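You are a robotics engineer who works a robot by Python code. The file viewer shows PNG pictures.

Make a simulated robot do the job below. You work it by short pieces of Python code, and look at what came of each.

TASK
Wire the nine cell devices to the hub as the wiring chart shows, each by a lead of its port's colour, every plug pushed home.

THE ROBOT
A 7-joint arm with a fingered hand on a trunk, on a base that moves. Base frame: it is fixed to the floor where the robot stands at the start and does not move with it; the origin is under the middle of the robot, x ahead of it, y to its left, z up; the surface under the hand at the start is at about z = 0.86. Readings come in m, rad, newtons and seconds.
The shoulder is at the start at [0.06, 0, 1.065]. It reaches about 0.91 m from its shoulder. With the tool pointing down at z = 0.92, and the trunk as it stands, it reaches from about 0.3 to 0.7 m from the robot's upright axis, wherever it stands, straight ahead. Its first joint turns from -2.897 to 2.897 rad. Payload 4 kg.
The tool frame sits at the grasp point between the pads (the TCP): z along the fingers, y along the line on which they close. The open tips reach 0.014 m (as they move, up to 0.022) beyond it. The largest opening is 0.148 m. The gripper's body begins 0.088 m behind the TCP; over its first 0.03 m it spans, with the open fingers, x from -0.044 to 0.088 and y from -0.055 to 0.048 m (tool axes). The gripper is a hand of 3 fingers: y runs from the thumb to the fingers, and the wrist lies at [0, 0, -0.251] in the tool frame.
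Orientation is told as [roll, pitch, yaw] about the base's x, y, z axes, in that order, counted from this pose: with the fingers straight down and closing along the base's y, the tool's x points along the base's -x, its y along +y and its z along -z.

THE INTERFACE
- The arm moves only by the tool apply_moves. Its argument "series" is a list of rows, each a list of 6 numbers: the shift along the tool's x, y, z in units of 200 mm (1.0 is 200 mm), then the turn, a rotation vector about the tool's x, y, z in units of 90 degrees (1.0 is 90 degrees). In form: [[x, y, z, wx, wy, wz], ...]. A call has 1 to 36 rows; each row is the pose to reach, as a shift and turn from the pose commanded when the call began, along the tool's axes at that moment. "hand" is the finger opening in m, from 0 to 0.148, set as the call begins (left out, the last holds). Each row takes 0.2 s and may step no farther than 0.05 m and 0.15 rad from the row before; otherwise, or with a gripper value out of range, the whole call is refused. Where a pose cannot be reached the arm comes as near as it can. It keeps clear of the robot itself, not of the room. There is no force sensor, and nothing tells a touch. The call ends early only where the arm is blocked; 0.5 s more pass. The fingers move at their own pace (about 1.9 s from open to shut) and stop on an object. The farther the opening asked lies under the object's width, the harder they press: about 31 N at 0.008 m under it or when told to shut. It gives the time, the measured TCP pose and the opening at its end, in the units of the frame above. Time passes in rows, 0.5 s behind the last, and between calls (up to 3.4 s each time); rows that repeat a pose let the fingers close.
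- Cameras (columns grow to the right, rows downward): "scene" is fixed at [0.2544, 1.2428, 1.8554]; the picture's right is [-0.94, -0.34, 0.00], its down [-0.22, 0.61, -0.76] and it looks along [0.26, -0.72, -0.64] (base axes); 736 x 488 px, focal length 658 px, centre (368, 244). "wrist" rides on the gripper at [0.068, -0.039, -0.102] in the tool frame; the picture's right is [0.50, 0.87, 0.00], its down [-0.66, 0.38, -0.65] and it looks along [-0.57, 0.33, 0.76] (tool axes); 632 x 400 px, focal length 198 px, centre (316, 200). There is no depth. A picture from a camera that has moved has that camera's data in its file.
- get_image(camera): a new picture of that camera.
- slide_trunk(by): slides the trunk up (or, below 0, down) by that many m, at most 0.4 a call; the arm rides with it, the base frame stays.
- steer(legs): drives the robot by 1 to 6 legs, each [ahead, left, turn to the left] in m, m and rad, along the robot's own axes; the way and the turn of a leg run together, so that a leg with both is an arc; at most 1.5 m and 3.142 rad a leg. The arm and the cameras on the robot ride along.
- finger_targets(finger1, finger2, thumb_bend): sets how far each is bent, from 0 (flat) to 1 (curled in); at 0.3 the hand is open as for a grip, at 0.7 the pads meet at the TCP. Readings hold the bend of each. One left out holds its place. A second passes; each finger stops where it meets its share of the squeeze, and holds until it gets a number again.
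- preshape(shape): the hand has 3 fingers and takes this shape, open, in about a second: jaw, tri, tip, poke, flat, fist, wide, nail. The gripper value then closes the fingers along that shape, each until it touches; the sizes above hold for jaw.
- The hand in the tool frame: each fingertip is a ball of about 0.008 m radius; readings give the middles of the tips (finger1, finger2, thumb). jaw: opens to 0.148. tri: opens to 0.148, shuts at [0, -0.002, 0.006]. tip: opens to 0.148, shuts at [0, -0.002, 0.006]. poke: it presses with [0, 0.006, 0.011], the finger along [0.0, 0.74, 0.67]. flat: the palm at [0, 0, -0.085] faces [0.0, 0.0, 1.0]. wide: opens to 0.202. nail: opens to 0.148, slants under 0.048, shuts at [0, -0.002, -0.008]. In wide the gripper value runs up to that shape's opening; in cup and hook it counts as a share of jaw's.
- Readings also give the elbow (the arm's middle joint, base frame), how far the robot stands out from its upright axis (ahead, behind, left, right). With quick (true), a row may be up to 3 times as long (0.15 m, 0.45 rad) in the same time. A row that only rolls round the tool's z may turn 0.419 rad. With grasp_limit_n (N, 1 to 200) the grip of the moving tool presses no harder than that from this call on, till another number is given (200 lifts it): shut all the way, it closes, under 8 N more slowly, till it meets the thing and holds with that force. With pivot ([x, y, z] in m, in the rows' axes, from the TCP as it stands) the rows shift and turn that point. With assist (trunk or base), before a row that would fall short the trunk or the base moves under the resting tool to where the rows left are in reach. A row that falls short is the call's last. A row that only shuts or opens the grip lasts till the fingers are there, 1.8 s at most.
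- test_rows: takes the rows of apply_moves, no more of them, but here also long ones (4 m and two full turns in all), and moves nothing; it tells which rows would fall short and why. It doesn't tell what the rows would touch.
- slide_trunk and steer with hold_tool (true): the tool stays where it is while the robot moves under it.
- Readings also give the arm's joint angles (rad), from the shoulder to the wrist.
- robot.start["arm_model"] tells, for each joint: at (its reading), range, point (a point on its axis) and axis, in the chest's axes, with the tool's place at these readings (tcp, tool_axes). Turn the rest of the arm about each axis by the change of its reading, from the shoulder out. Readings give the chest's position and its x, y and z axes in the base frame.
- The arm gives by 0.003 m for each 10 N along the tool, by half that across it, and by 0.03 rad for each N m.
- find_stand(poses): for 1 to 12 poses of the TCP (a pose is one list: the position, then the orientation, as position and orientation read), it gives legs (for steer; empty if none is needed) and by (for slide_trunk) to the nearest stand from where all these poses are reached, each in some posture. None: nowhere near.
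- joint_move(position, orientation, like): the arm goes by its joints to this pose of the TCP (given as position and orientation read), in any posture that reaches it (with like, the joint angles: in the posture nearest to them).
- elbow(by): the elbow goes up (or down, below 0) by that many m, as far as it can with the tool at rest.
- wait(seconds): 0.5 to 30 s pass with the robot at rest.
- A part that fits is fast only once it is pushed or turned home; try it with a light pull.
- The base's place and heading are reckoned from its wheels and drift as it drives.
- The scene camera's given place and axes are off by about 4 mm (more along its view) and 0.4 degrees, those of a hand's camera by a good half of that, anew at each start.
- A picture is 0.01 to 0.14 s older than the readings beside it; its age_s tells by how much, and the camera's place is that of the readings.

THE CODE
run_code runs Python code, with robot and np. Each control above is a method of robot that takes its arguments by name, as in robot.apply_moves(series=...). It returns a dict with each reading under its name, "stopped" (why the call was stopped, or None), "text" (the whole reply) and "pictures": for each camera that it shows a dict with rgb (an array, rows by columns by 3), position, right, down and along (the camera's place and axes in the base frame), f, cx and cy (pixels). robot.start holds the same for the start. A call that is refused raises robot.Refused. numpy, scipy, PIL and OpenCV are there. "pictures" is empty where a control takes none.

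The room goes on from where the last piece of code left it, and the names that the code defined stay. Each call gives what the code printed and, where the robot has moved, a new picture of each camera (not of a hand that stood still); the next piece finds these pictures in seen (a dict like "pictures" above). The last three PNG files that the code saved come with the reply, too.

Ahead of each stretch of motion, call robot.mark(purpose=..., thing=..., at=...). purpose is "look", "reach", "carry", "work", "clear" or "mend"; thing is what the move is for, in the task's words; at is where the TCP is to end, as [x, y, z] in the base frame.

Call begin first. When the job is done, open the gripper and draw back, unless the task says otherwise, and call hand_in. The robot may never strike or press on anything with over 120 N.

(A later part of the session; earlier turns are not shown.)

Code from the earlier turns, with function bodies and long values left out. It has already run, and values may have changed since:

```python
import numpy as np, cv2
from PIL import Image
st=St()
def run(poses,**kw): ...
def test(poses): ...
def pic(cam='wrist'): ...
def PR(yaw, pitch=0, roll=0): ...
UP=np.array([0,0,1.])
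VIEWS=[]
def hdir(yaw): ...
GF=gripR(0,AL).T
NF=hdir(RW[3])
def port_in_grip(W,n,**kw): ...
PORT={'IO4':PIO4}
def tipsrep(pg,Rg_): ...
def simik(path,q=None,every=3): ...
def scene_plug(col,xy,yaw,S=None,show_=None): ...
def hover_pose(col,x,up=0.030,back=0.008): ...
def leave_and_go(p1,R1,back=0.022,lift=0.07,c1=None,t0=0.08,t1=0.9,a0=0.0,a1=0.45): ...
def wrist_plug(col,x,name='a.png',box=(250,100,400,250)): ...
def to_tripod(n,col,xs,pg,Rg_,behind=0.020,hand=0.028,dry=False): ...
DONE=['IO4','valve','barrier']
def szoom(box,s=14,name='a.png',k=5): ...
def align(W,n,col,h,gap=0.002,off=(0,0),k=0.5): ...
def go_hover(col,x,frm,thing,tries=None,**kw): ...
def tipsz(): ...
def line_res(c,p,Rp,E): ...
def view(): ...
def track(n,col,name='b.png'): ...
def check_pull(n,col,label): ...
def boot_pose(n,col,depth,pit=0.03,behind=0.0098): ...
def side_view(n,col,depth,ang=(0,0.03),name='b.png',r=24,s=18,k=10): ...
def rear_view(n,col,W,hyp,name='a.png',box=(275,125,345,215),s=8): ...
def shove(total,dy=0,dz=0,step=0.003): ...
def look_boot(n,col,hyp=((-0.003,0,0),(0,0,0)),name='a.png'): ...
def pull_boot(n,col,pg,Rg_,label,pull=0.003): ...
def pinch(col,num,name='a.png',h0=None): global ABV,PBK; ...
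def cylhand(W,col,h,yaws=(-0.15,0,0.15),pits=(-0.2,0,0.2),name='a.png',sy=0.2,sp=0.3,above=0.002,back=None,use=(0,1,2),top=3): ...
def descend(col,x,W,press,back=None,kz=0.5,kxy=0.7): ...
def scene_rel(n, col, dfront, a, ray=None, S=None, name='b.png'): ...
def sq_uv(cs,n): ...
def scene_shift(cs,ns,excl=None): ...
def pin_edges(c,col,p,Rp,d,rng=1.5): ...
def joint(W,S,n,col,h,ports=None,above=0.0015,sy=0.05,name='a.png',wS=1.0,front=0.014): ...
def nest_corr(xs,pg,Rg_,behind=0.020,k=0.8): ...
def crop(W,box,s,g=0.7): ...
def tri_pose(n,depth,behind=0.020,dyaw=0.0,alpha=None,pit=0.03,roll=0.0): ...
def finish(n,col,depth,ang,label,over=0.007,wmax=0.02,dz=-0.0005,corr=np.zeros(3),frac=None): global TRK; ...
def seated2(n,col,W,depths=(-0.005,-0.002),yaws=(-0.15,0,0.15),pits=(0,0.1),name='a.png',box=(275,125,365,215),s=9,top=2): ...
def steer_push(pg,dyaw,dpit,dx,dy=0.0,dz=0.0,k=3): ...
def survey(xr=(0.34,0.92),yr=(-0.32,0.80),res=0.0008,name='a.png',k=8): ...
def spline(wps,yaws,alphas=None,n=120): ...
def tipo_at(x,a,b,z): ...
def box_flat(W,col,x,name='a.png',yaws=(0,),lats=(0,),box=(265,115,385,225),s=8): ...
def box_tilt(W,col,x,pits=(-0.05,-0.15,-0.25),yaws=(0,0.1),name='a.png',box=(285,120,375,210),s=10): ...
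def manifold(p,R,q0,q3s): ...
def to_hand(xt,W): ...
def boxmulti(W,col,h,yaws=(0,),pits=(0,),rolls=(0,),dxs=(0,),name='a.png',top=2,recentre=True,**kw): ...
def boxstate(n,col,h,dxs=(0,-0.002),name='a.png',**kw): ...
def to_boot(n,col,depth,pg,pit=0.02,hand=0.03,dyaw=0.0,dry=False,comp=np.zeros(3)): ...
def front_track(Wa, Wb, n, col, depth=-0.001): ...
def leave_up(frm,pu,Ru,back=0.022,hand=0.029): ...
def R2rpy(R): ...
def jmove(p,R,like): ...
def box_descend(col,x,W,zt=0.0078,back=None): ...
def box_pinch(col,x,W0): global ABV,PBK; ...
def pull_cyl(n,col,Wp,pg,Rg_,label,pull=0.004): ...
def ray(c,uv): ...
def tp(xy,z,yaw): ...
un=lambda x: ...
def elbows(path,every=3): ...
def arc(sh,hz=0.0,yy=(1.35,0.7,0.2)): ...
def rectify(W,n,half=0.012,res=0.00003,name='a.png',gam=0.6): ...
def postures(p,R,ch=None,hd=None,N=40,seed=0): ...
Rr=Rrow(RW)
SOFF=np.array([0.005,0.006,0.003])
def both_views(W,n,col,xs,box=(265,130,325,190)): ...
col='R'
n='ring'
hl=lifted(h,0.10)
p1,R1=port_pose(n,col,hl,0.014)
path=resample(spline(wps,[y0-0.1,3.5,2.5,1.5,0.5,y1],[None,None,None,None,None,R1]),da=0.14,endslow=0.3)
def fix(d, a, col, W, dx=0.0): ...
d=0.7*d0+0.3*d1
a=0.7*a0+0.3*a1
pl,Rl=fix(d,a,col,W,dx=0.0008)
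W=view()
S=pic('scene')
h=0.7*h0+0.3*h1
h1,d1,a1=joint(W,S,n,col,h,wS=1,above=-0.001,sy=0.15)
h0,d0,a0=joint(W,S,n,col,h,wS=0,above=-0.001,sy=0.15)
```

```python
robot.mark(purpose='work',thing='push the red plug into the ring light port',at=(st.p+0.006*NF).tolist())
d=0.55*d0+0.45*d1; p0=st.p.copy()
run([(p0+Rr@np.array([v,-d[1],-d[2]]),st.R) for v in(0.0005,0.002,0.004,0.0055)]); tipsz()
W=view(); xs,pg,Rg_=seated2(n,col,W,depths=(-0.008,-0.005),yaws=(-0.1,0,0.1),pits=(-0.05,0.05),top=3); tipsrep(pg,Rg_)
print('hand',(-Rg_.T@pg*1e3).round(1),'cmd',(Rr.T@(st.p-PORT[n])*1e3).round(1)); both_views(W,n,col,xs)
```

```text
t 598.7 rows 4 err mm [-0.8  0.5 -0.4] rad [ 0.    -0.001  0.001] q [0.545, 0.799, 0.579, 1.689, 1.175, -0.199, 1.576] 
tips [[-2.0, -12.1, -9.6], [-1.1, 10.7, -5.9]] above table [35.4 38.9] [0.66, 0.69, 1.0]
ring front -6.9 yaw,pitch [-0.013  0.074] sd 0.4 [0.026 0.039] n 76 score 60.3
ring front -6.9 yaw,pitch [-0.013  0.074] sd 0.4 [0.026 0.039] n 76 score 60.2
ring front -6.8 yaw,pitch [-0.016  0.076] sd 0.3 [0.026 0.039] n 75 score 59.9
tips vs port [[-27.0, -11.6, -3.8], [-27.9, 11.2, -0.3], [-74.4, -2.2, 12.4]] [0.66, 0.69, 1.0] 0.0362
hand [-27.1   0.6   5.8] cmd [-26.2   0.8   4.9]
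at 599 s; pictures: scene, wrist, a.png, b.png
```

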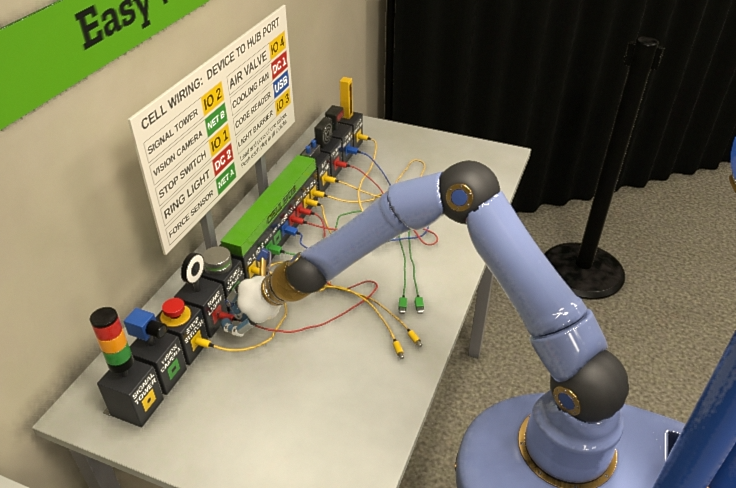

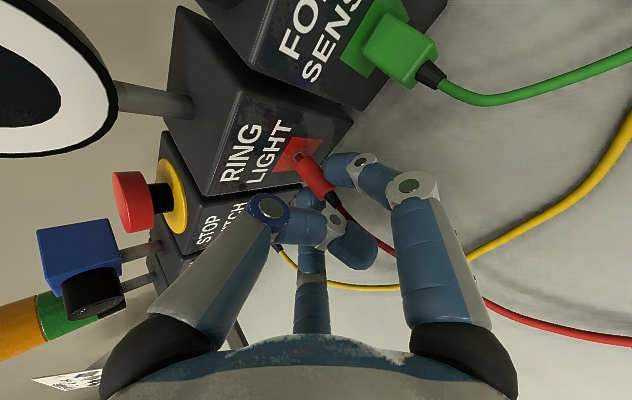

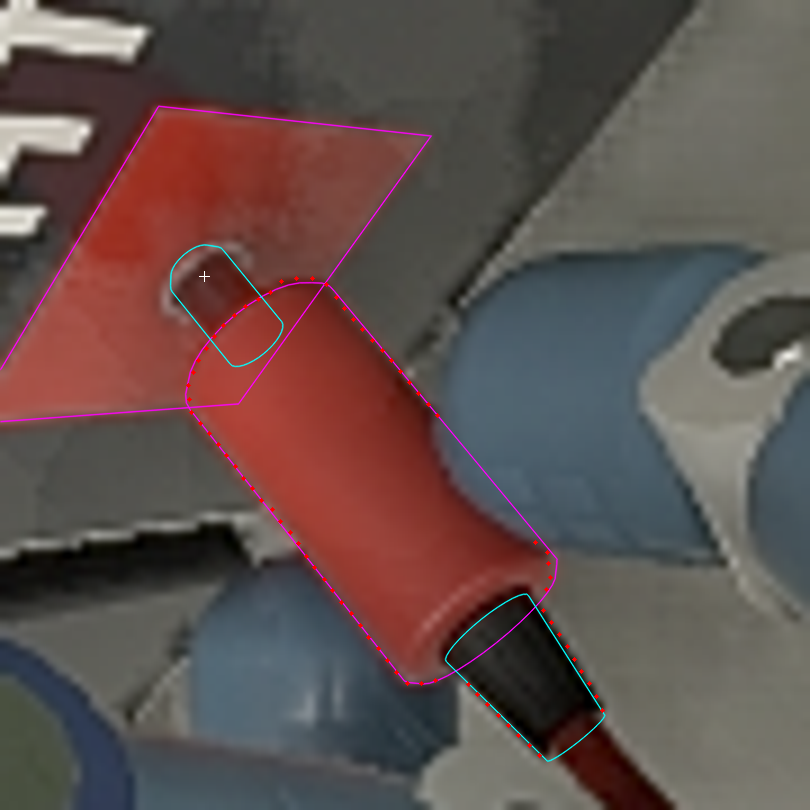

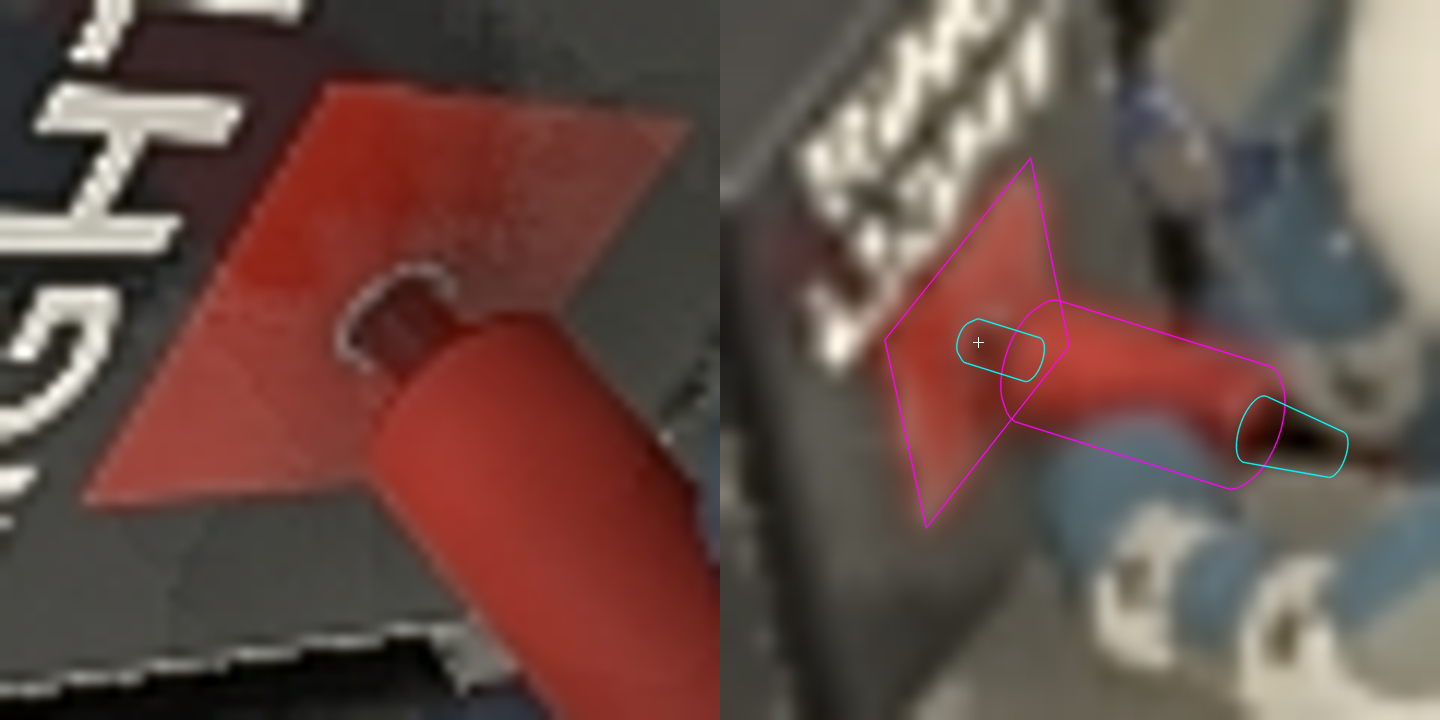

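```python
run([(st.p+Rr@np.array([v,y,z]),st.R) for v,y,z in((0.0003,0.0006,0.0007),(0.0018,0.0006,0.0009),(0.0035,0.0006,0.001))]); tipsz()
W=view(); xs,pg,Rg_=seated2(n,col,W,depths=(-0.007,-0.004),yaws=(-0.1,0,0.1),pits=(-0.05,0.05),top=3); tipsrep(pg,Rg_)
print('hand',(-Rg_.T@pg*1e3).round(1),'cmd',(Rr.T@(st.p-PORT[n])*1e3).round(1)); both_views(W,n,col,xs)
```

```text
t 599.7 rows 3 err mm [-2.   0.5 -0.4] rad [ 0.    -0.001  0.001] q [0.524, 0.796, 0.557, 1.676, 1.206, -0.185, 1.555] 
tips [[-4.5, -13.6, -10.9], [-1.5, 10.3, -6.2]] above table [34.7 39.5] [0.65, 0.68, 1.0]
ring front -5.5 yaw,pitch [-0.026  0.07 ] sd 0.3 [0.026 0.039] n 77 score 59.6
ring front -5.5 yaw,pitch [-0.026  0.07 ] sd 0.3 [0.026 0.039] n 77 score 59.6
ring front -5.5 yaw,pitch [-0.025  0.069] sd 0.3 [0.026 0.04 ] n 77 score 59.2
tips vs port [[-26.2, -12.8, -4.7], [-25.3, 11.3, 0.2], [-71.4, -1.8, 13.2]] [0.65, 0.68, 1.0] 0.0357
hand [-24.2   1.1   6.7] cmd [-22.7   1.4   5.9]
at 600 s; pictures: scene, wrist, a.png, b.png
```

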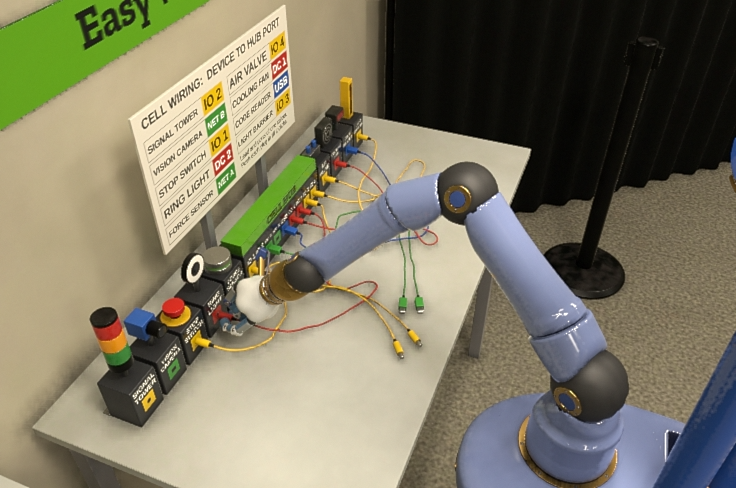

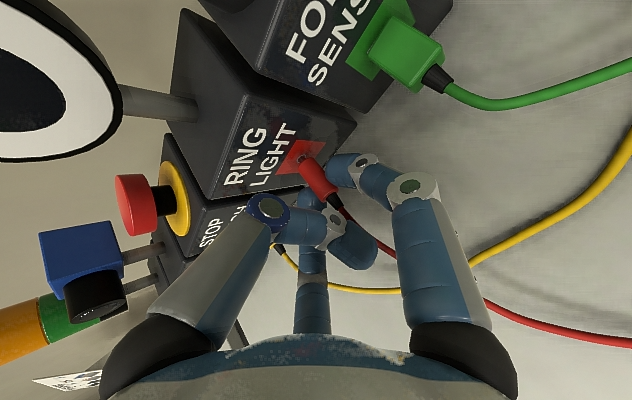

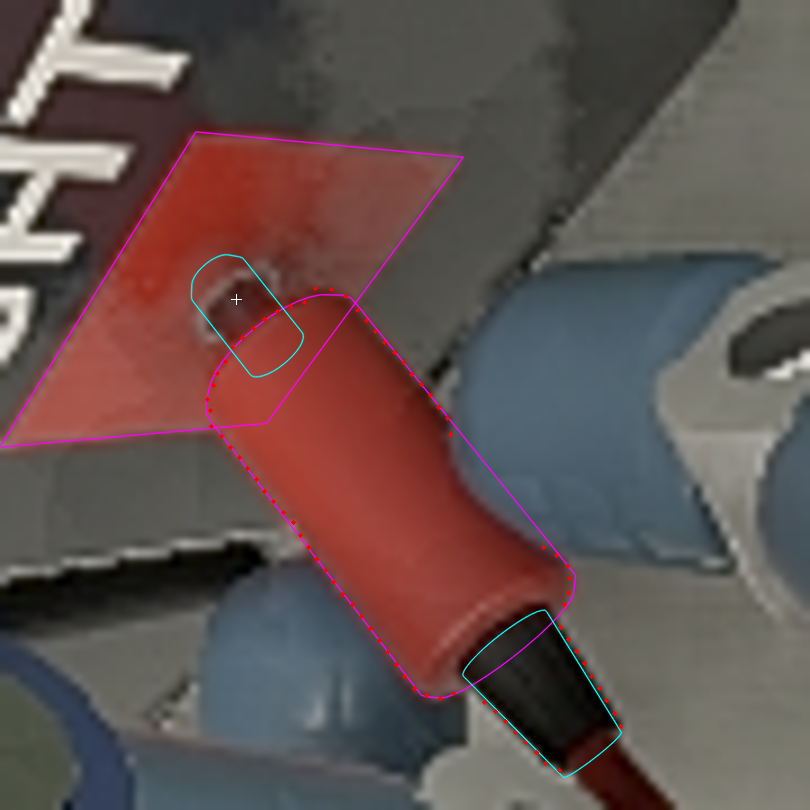

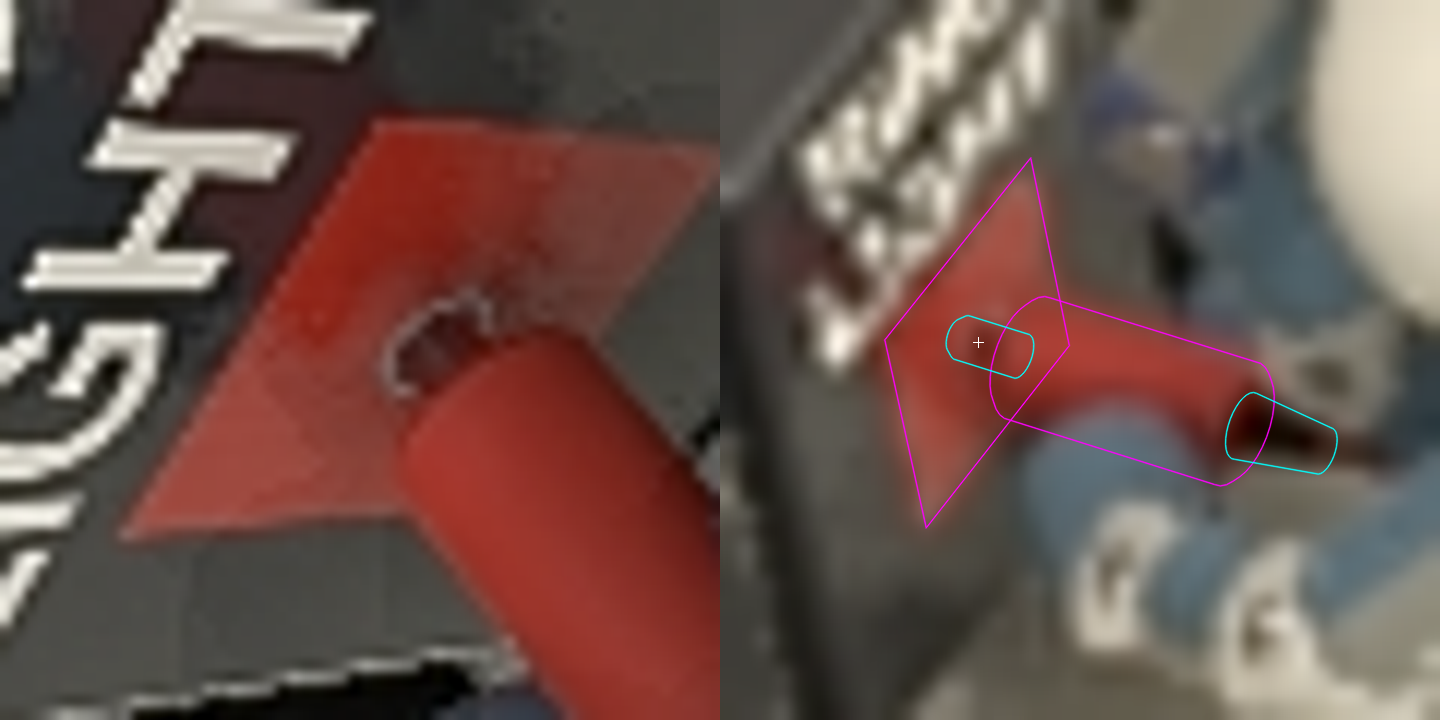

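```python
run([(st.p+Rr@np.array([v,y,z]),st.R) for v,y,z in((0.0012,0.0003,0.0004),(0.0025,0.0003,0.0005))]); tipsz()
W=view(); xs,pg,Rg_=seated2(n,col,W,depths=(-0.006,-0.004),yaws=(-0.1,0,0.1),pits=(-0.05,0.05),top=2)
if xs[0]>-0.0056:
    robot.mark(purpose='work',thing='red plug in the ring light: change to a three-finger grip',at=(PORT[n]-0.030*NF).tolist())
    st.last=robot.finger_targets(finger1=0.635,finger2=0.635)
    W=view(); xs,pg,Rg_=seated2(n,col,W,depths=(-0.006,-0.003),yaws=(-0.1,0,0.1),pits=(-0.05,0.1),top=3)
    if xs[0]>-0.0065 and abs(xs[1])<0.25 and xs[2]<0.25:
        to_tripod(n,col,xs,pg,Rg_)
        W=view(); xs,pg,Rg_=seated2(n,col,W,depths=(-0.006,-0.003),yaws=(-0.1,0,0.1),pits=(-0.05,0.1),top=3); tipsrep(pg,Rg_); e=nest_corr(xs,pg,Rg_)
```

```text
t 600.5 rows 2 err mm [-1.8  0.  -0.4] rad [ 0.    -0.001  0.001] q [0.513, 0.798, 0.543, 1.667, 1.223, -0.18, 1.545] 
tips [[-4.5, -13.6, -10.9], [-1.5, 10.3, -6.2]] above table [35.2 40. ] [0.65, 0.69, 1.0]
ring front -5.0 yaw,pitch [-0.028  0.047] sd 0.3 [0.025 0.037] n 82 score 62.3
ring front -5.0 yaw,pitch [-0.029  0.049] sd 0.3 [0.026 0.038] n 80 score 61.5
ring front -4.8 yaw,pitch [-0.05  0.06] sd 0.3 [0.022 0.033] n 89 score 66.0
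ring front -4.8 yaw,pitch [-0.05  0.06] sd 0.3 [0.022 0.033] n 89 score 65.4
ring front -4.8 yaw,pitch [-0.048  0.058] sd 0.3 [0.023 0.034] n 89 score 65.2
every row is in reach
fingertips at the last pose, as now bent (base frame): [[0.839, 0.476, 0.889], [0.84, 0.513, 0.889], [0.791, 0.496, 0.886]]
t 603.8 rows 10 err mm [-1.9 -0.8  0.2] rad [-0.001  0.001  0.002] q [0.915, 1.244, 1.049, 1.92, 0.072, -0.84, 2.08] 
ring front -5.9 yaw,pitch [0.04  0.049] sd 0.8 [0.026 0.031] n 61 score 45.1
ring front -5.7 yaw,pitch [0.034 0.058] sd 0.8 [0.027 0.032] n 60 score 43.3
ring front -5.7 yaw,pitch [0.035 0.056] sd 0.8 [0.027 0.032] n 60 score 41.3
tips vs port [[-28.4, -17.8, -12.1], [-28.6, 19.6, -11.7], [-18.8, 1.1, 19.9]] [0.62, 0.62, 0.62] 0.0279
nest off mm [0.4 1.4 0.3]
at 604 s; pictures: scene, wrist, a.png
```

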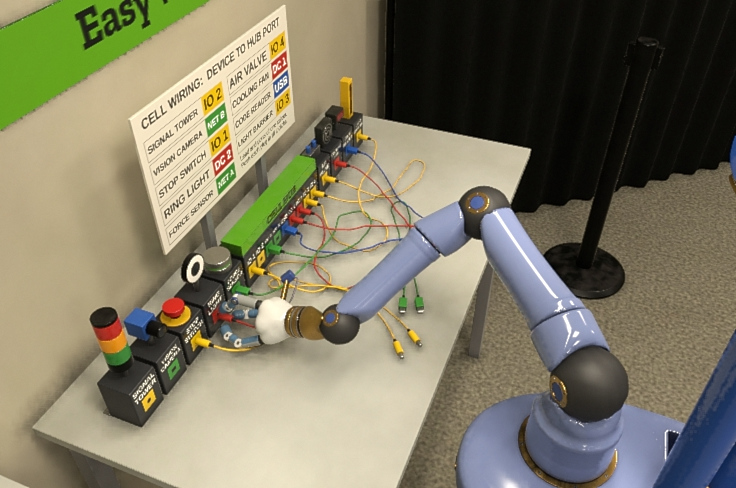

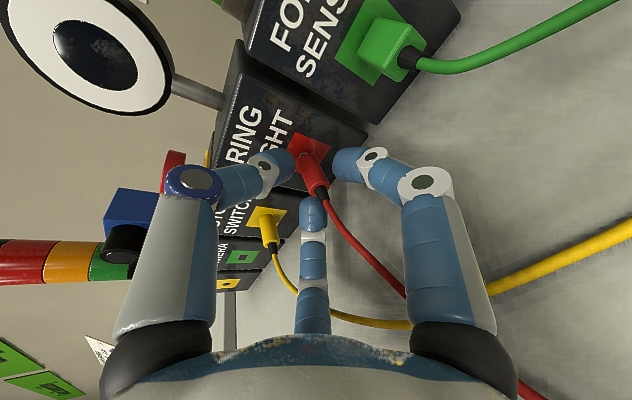

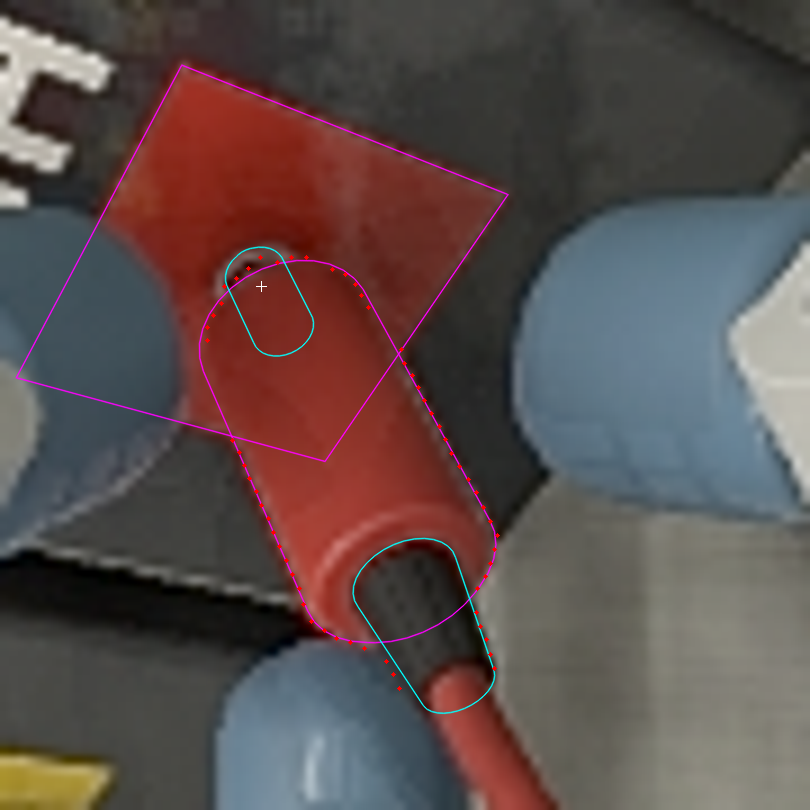

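```python
pn=st.p+Rr@e; run([(pn,st.R)]*3,hand=0.0)
robot.mark(purpose='work',thing='push the red plug home in the ring light',at=(st.p+0.014*NF).tolist())
pgn=pg-(st.R@GF).T@(Rr@e)
steer_push(pgn,-0.025,-0.04,0.004,k=3); shove(0.010)
W=view(); xs,pg,Rg_=seated2(n,col,W,depths=(-0.003,-0.001,0),yaws=(-0.05,0.05),pits=(-0.03,0.05),top=3); tipsrep(pg,Rg_)
print('hand',(-Rg_.T@pg*1e3).round(1),'lag',((-Rg_.T@pg-Rr.T@(st.p-PORT[n]))*1e3).round(1)); both_views(W,n,col,[0.0],box=(275,130,345,200))
```

```text
t 604.9 rows 3 err mm [-1.3 -0.7  0.7] rad [-0.001 -0.001  0.002] q [0.916, 1.246, 1.047, 1.918, 0.07, -0.838, 2.08] 
t 605.8 rows 3 err mm [-3.1  0.3  1.3] rad [-0.002 -0.002 -0.002] q [0.885, 1.213, 1.044, 1.906, 0.168, -0.843, 2.061] 
t 606.7 rows 4 err mm [-7.3 -0.2  1.8] rad [-0.001 -0.002 -0.002] q [0.871, 1.216, 1.04, 1.876, 0.178, -0.822, 2.054] 
ring front 0.4 yaw,pitch [-0.037  0.027] sd 0.7 [0.037 0.041] n 37 score 25.1
ring front 0.5 yaw,pitch [-0.051  0.041] sd 0.7 [0.04  0.044] n 38 score 23.5
ring front -0.1 yaw,pitch [-0.018  0.006] sd 0.8 [0.039 0.043] n 36 score 23.5
tips vs port [[-20.0, -9.6, -5.2], [-19.7, 11.2, -4.8], [-14.7, 0.5, 10.3]] [0.68, 0.68, 0.67] 0.0118
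hand [-22.4   0.7   2.6] lag [-5.8 -0.2  2.1]
at 607 s; pictures: scene, wrist, a.png, b.png
```

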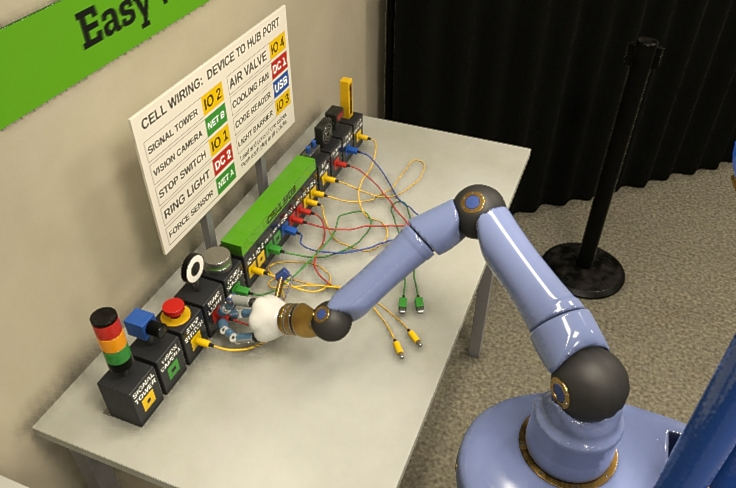

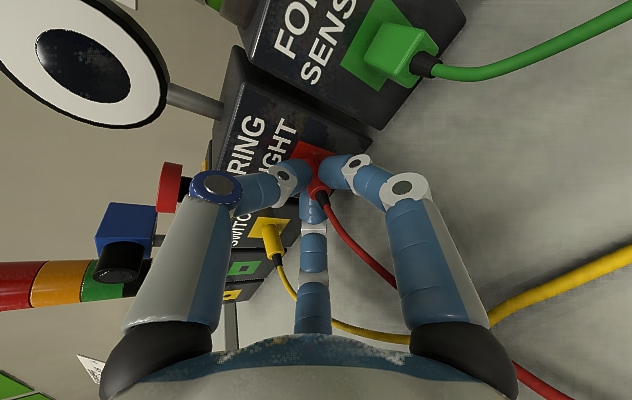

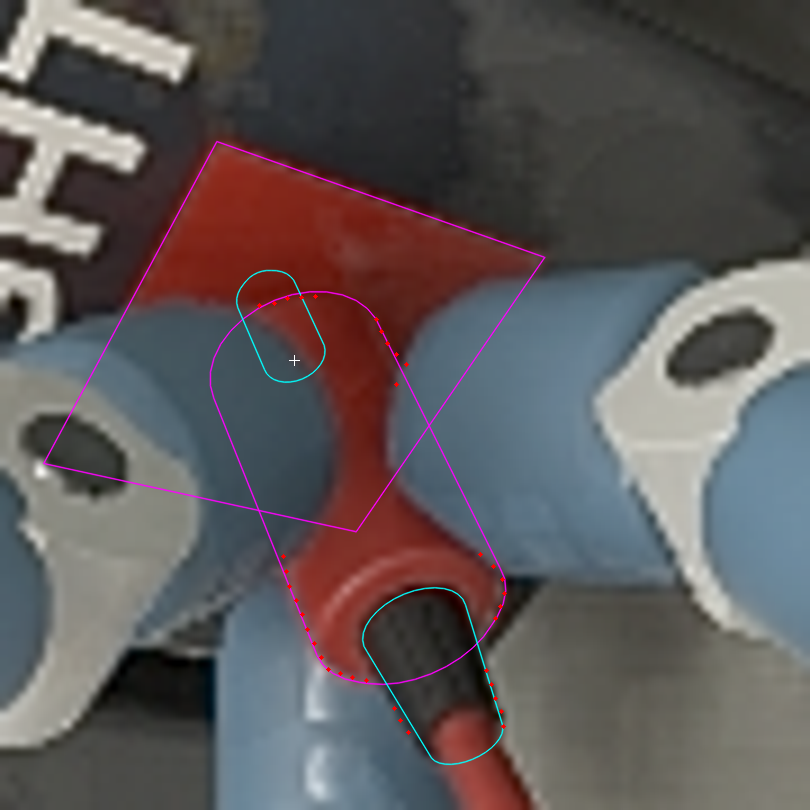

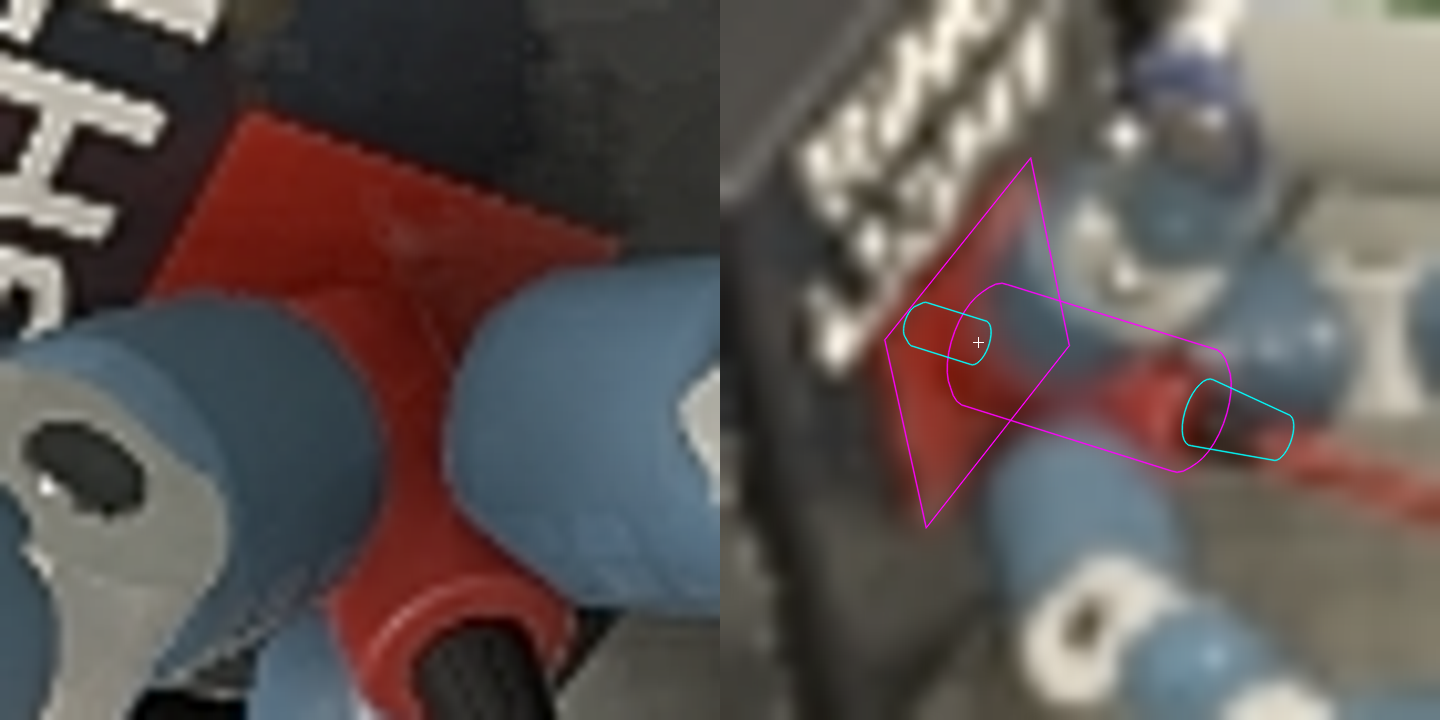

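```python
Wp=W; W,xs,pg,Rg_=pull_cyl(n,col,Wp,pg,Rg_,'the ring light',pull=0.0045)
S=survey(xr=(0.38,0.90),yr=(0.05,0.75),res=0.0005,name='b.png',k=8)
```

```text
t 607.4 rows 2 err mm [ 3.4  0.4 -0.3] rad [-0.003 -0.002 -0.002] q [0.88, 1.215, 1.044, 1.89, 0.171, -0.833, 2.058] 
ring front -0.3 yaw,pitch [-0.002 -0.016] sd 0.8 [0.037 0.039] n 35 score 25.7
ring front -0.4 yaw,pitch [ 0.007 -0.026] sd 0.8 [0.035 0.037] n 34 score 25.4
ring front -0.3 yaw,pitch [ 0.003 -0.019] sd 0.8 [0.035 0.038] n 35 score 24.8
tips vs port [[-21.1, -9.8, -5.4], [-20.8, 11.0, -5.0], [-15.8, 0.3, 10.2]] [0.68, 0.68, 0.67] 0.0118
hand moved [-1.1 -0.2 -0.2] lag [ 3.4 -0.3  0.9] plug vs hand (np.float64(0.0015359481840560003), np.float64(0.7253548083209814), np.float64(0.986145341302425))
at 607 s; pictures: scene, wrist, a.png, b.png
```

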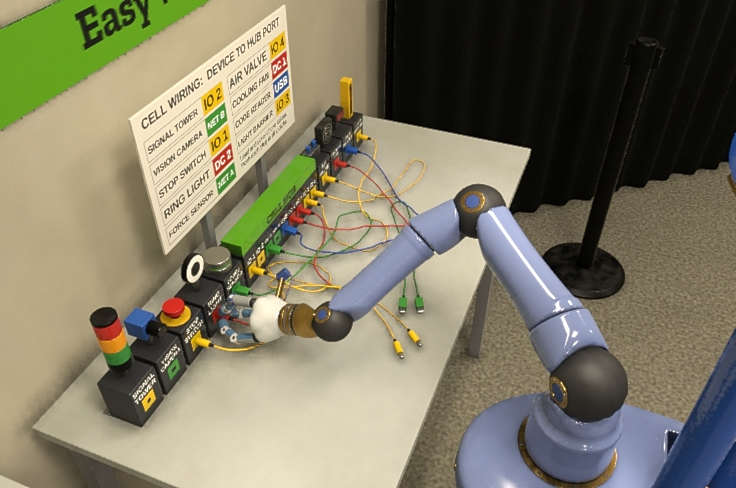

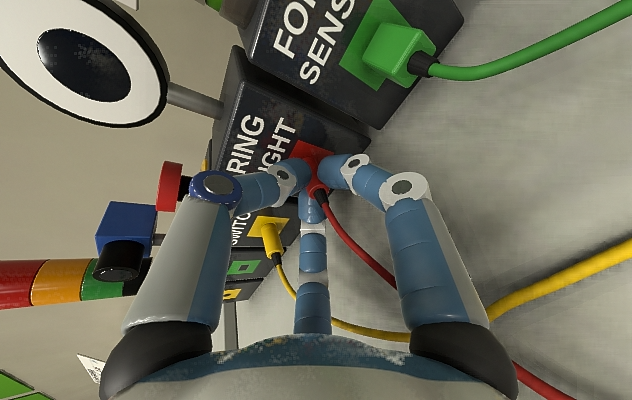

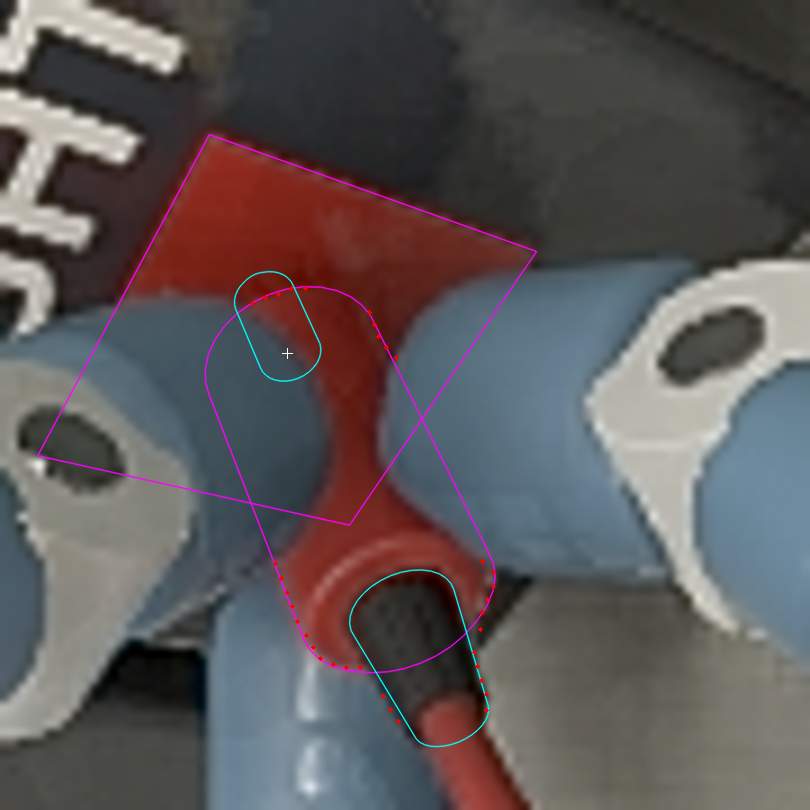

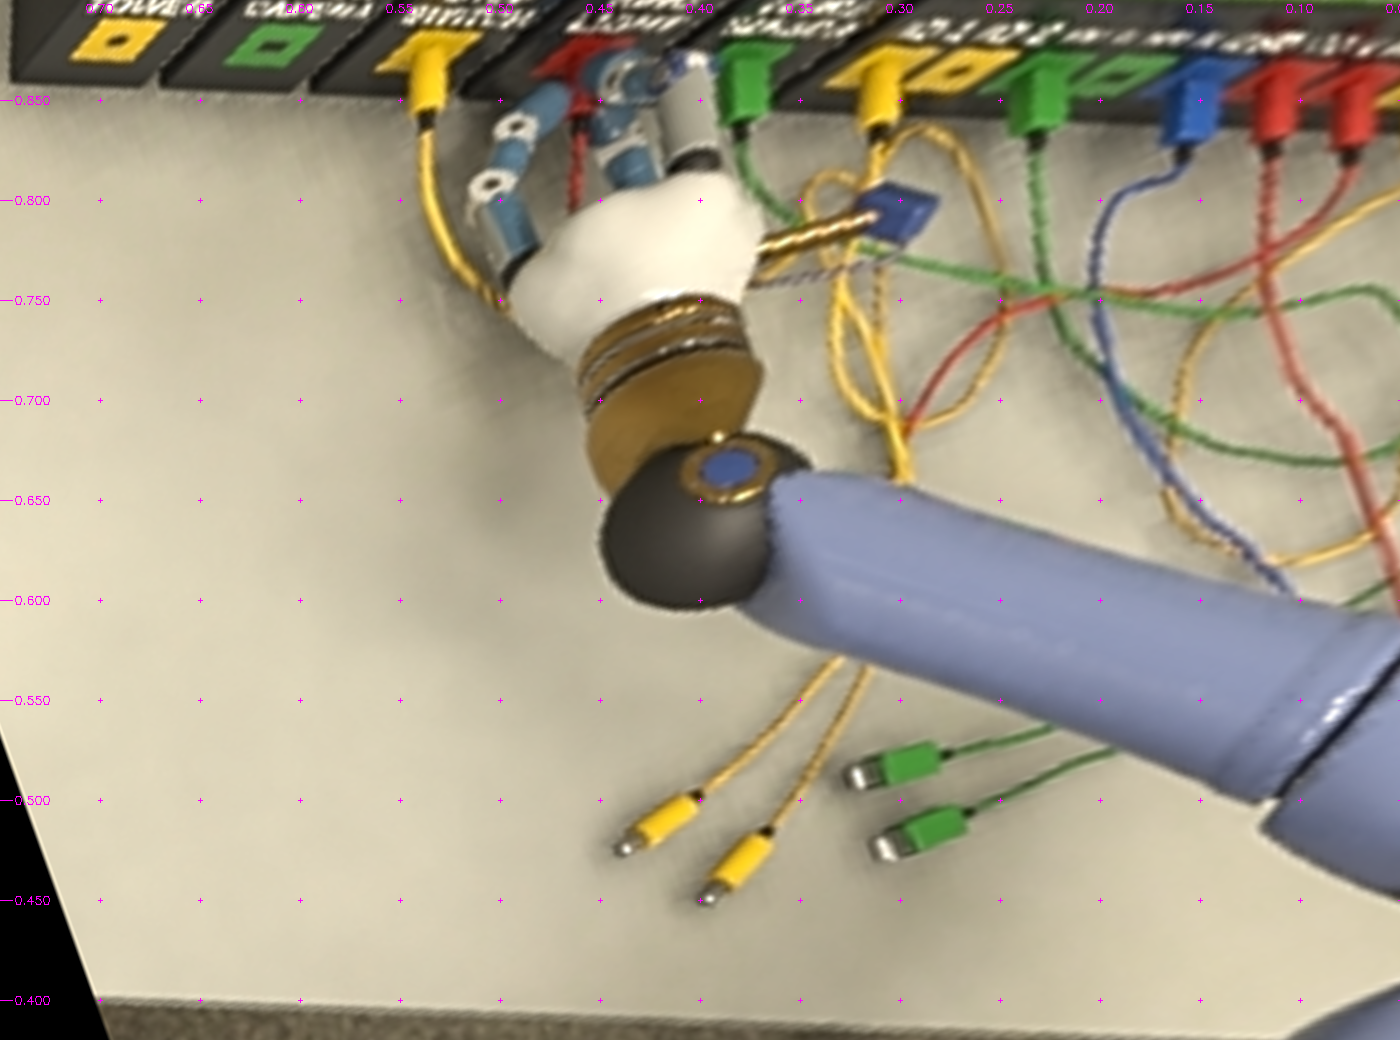

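```python
DONE.append('ring')
szoom((235,235,345,305),s=14,name='a.png',k=16)
V=[v for v in VIEWS if abs(v['read']['t']-554.3)<0.2][-1]
Image.fromarray(V['rgb']).crop((280,0,632,260)).resize((1408,1040),Image.BICUBIC).save('b.png')
```

```text
at 607 s; pictures: a.png, b.png
```

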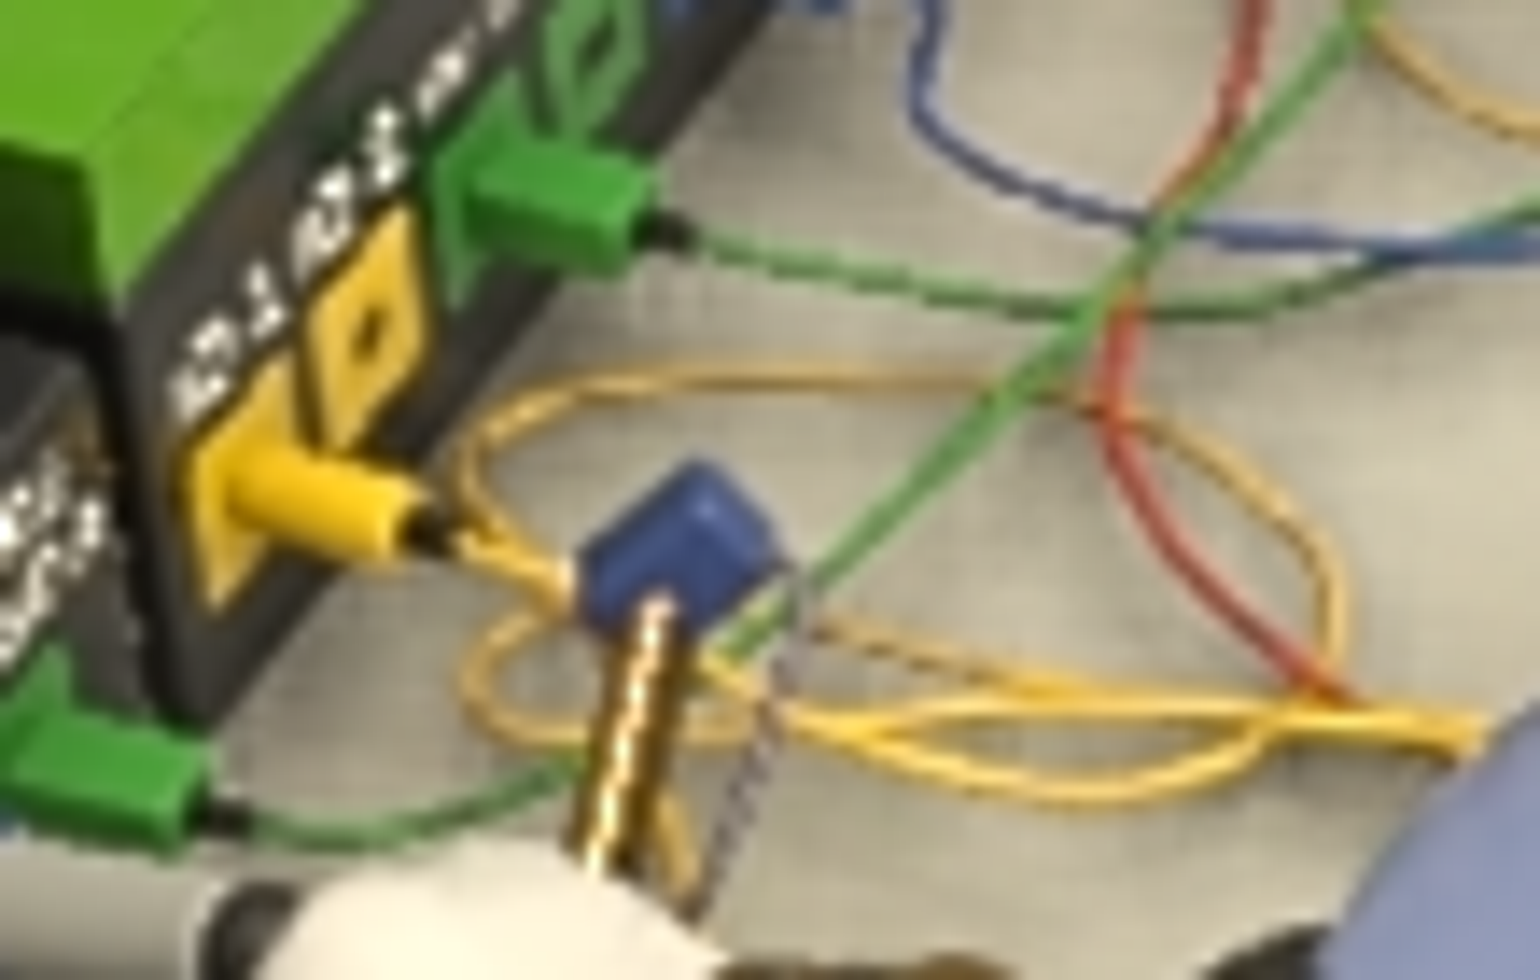

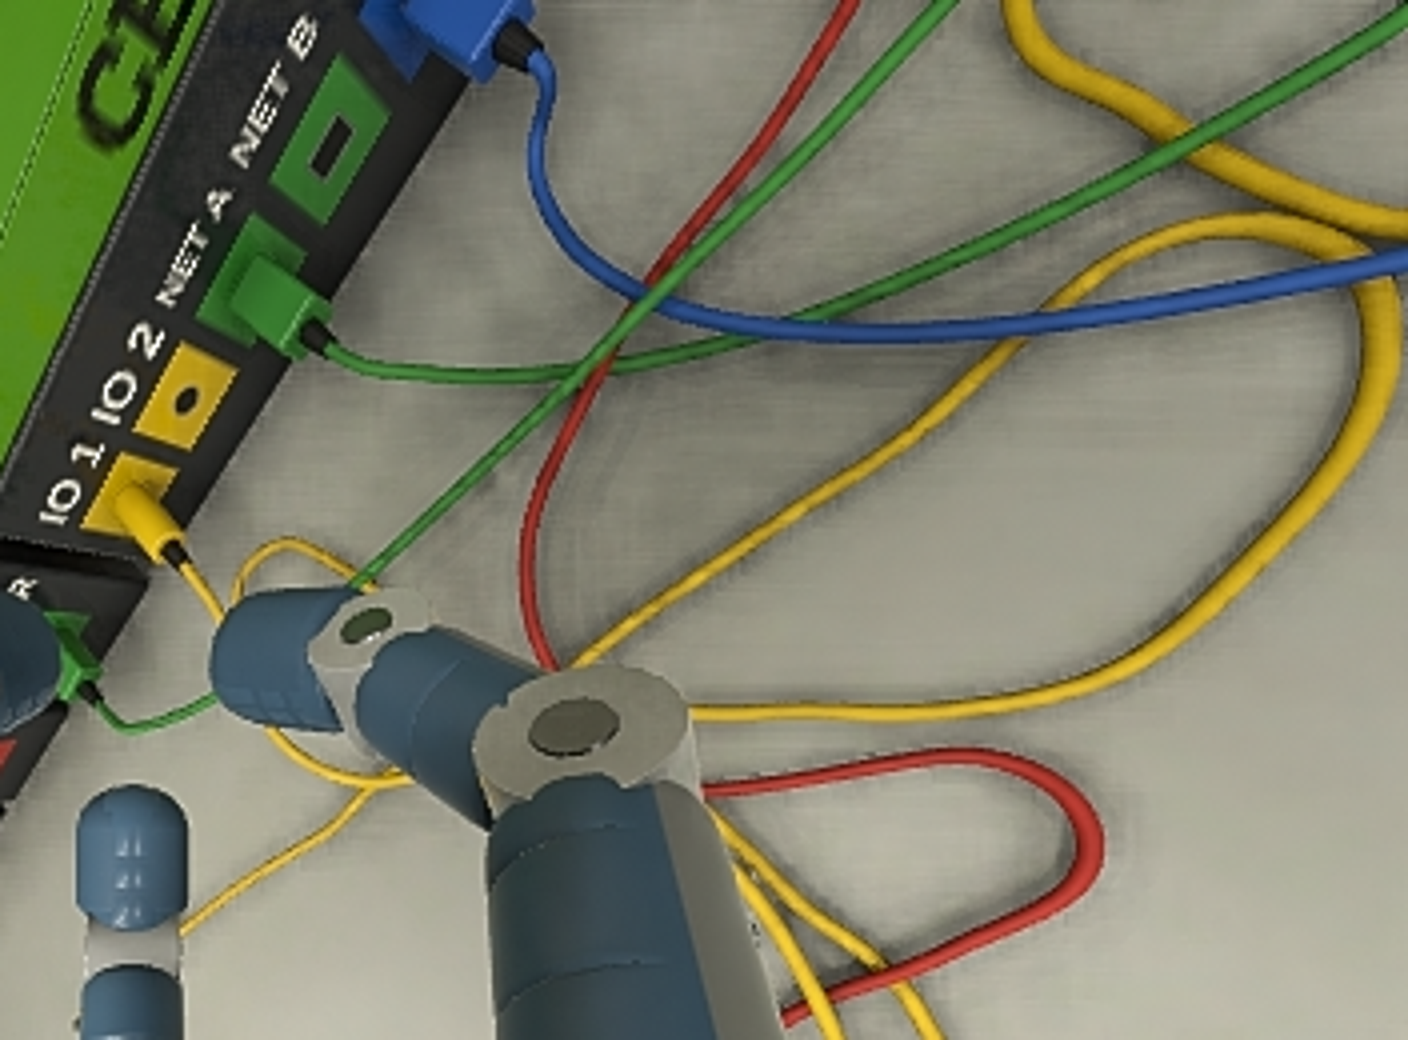

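```python
col='Y'; n='IO2'
x=scene_plug(col,(0.483,0.428),2.2,S=S,show_='b.png')+SOFF
xb=scene_plug(col,(0.457,0.391),2.45,S=S)+SOFF
L=hdir(x[2]+np.pi/2)[:2]; F=hdir(x[2])[:2]; pc=x[:2]-0.0255*F
for s_ in(0,0.014,0.028,0.038): q_=xb[:2]-s_*hdir(xb[2])[:2]-pc; print('twin along %.1f left %.1f'%(q_@F*1e3,q_@L*1e3))
p1,R1=hover_pose(col,x)
for kw in [dict(),dict(lift=0.1,c1=0.08*UP,t1=1.0)]:
    path=leave_and_go(p1,R1,back=0.03,**kw); print(len(path)); test(path); qe=simik(path,every=3); print(np.round([p for p,R in path[::3]],3))
```

```text
scene plug [0.48   0.4338 2.2181] 0.173
scene plug [0.4569 0.3931 2.4514] 0.184
twin along 7.1 left 43.0
twin along -6.5 left 39.8
twin along -20.2 left 36.5
twin along -29.9 left 34.2
24
every row is in reach
fingertips at the last pose, as now bent (base frame): [[0.511, 0.422, 0.903], [0.495, 0.409, 0.903], [0.496, 0.425, 0.914]]
0 [ 0.89  1.21  1.05  1.9   0.17 -0.83  2.06] 0.0
3 [ 0.97  1.08  1.08  2.06  0.29 -0.82  2.05] 0.0
6 [ 1.13  0.82  1.05  2.03  0.36 -0.17  1.95] 0.0
9 [1.18 0.74 0.98 1.89 0.23 0.38 1.85] 0.0
12 [1.21 0.78 0.98 1.73 0.09 0.79 1.65] 0.0
15 [ 1.22  0.88  1.01  1.59 -0.03  1.14  1.4 ] 0.0
18 [ 1.19  0.96  1.02  1.49 -0.16  1.42  1.15] 0.0
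21 [ 1.15  1.    1.03  1.48 -0.32  1.59  0.9 ] 0.0
23 [ 1.17  1.01  1.02  1.56 -0.37  1.55  0.85] 0.0
[[0.825 0.494 0.903]
 [0.782 0.494 0.92 ]
 [0.74  0.482 0.942]
 [0.698 0.468 0.952]
 [0.654 0.452 0.956]
 [0.61  0.437 0.955]
 [0.567 0.424 0.949]
 [0.522 0.414 0.932]]
23
every row is in reach
fingertips at the last pose, as now bent (base frame): [[0.511, 0.422, 0.903], [0.495, 0.409, 0.903], [0.496, 0.425, 0.914]]
0 [ 0.89  1.21  1.05  1.9   0.17 -0.83  2.06] 0.0
3 [ 0.96  1.08  1.08  2.06  0.28 -0.83  2.06] 0.0
6 [ 1.13  0.74  1.05  2.05  0.43 -0.13  1.95] 0.0
9 [1.21 0.63 0.98 1.92 0.29 0.44 1.85] 0.0
12 [1.3  0.7  1.02 1.81 0.15 0.82 1.6 ] 0.0
15 [1.31 0.81 1.04 1.69 0.01 1.15 1.34] 0.0
18 [ 1.27  0.9   1.04  1.61 -0.16  1.4   1.09] 0.0
21 [ 1.19  0.99  1.02  1.57 -0.33  1.54  0.87] 0.0
22 [ 1.17  1.    1.01  1.56 -0.36  1.55  0.85] 0.0
[[0.825 0.494 0.903]
 [0.784 0.495 0.924]
 [0.732 0.484 0.959]
 [0.68  0.47  0.972]
 [0.627 0.454 0.975]
 [0.576 0.439 0.968]
 [0.531 0.426 0.952]
 [0.503 0.417 0.918]]
at 607 s; pictures: scene, wrist, b.png
```

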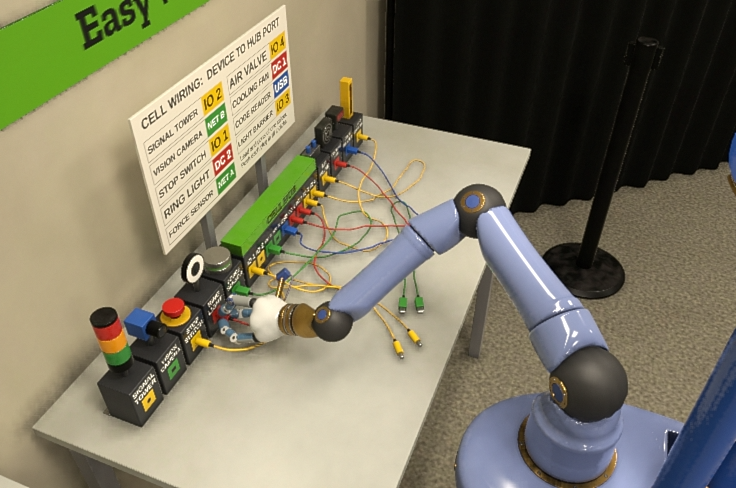

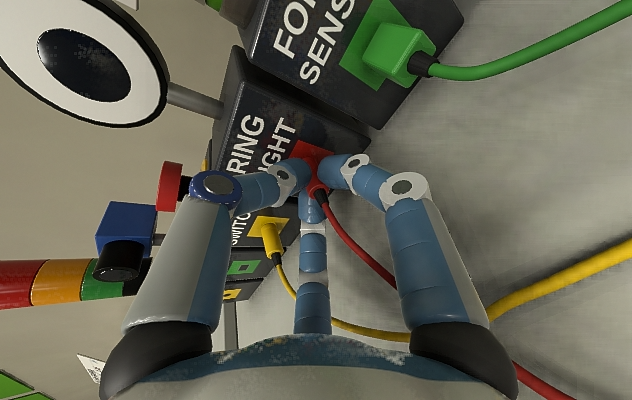

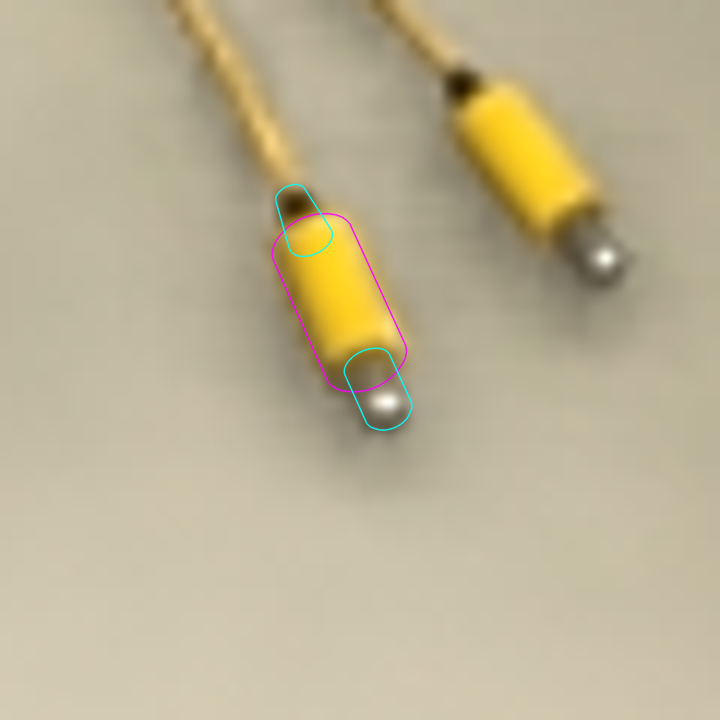

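```python
ok=go_hover(col,x,'ring light','first plug of the last yellow lead',tries=[dict(lift=0.1,c1=0.08*UP,t1=1.0)],back=0.03)
x,W=wrist_plug(col,x)
side_view('ring','R',0.0,ang=(0,0));
```

```text
t 609.3 rows 3 err mm [ 0.9  0.  -1.2] rad [ 0.001 -0.002 -0.002] q [0.937, 1.192, 1.056, 2.012, 0.15, -0.894, 2.077] 
t 613.7 rows 20 err mm [ 1.9 -0.1  0.7] rad [ 0.007 -0.004 -0.006] q [1.145, 0.984, 0.965, 1.553, -0.323, 1.536, 0.815] 
vs cmd: cam [-0.1  0.9 -0.1] [ 0.0046 -0.0018  0.0019] read [ 0.7  0.5 -0.4] [ 0.0031 -0.0027  0.0032] fk [0.4 0.2 1.6] [ 0.0026 -0.0035  0.0032]
wrist plug [0.4827 0.4393 2.1997] 0.121 edges [0.483  0.4393 2.1935] 68 0.27
at 615 s; pictures: scene, wrist, a.png, b.png
```

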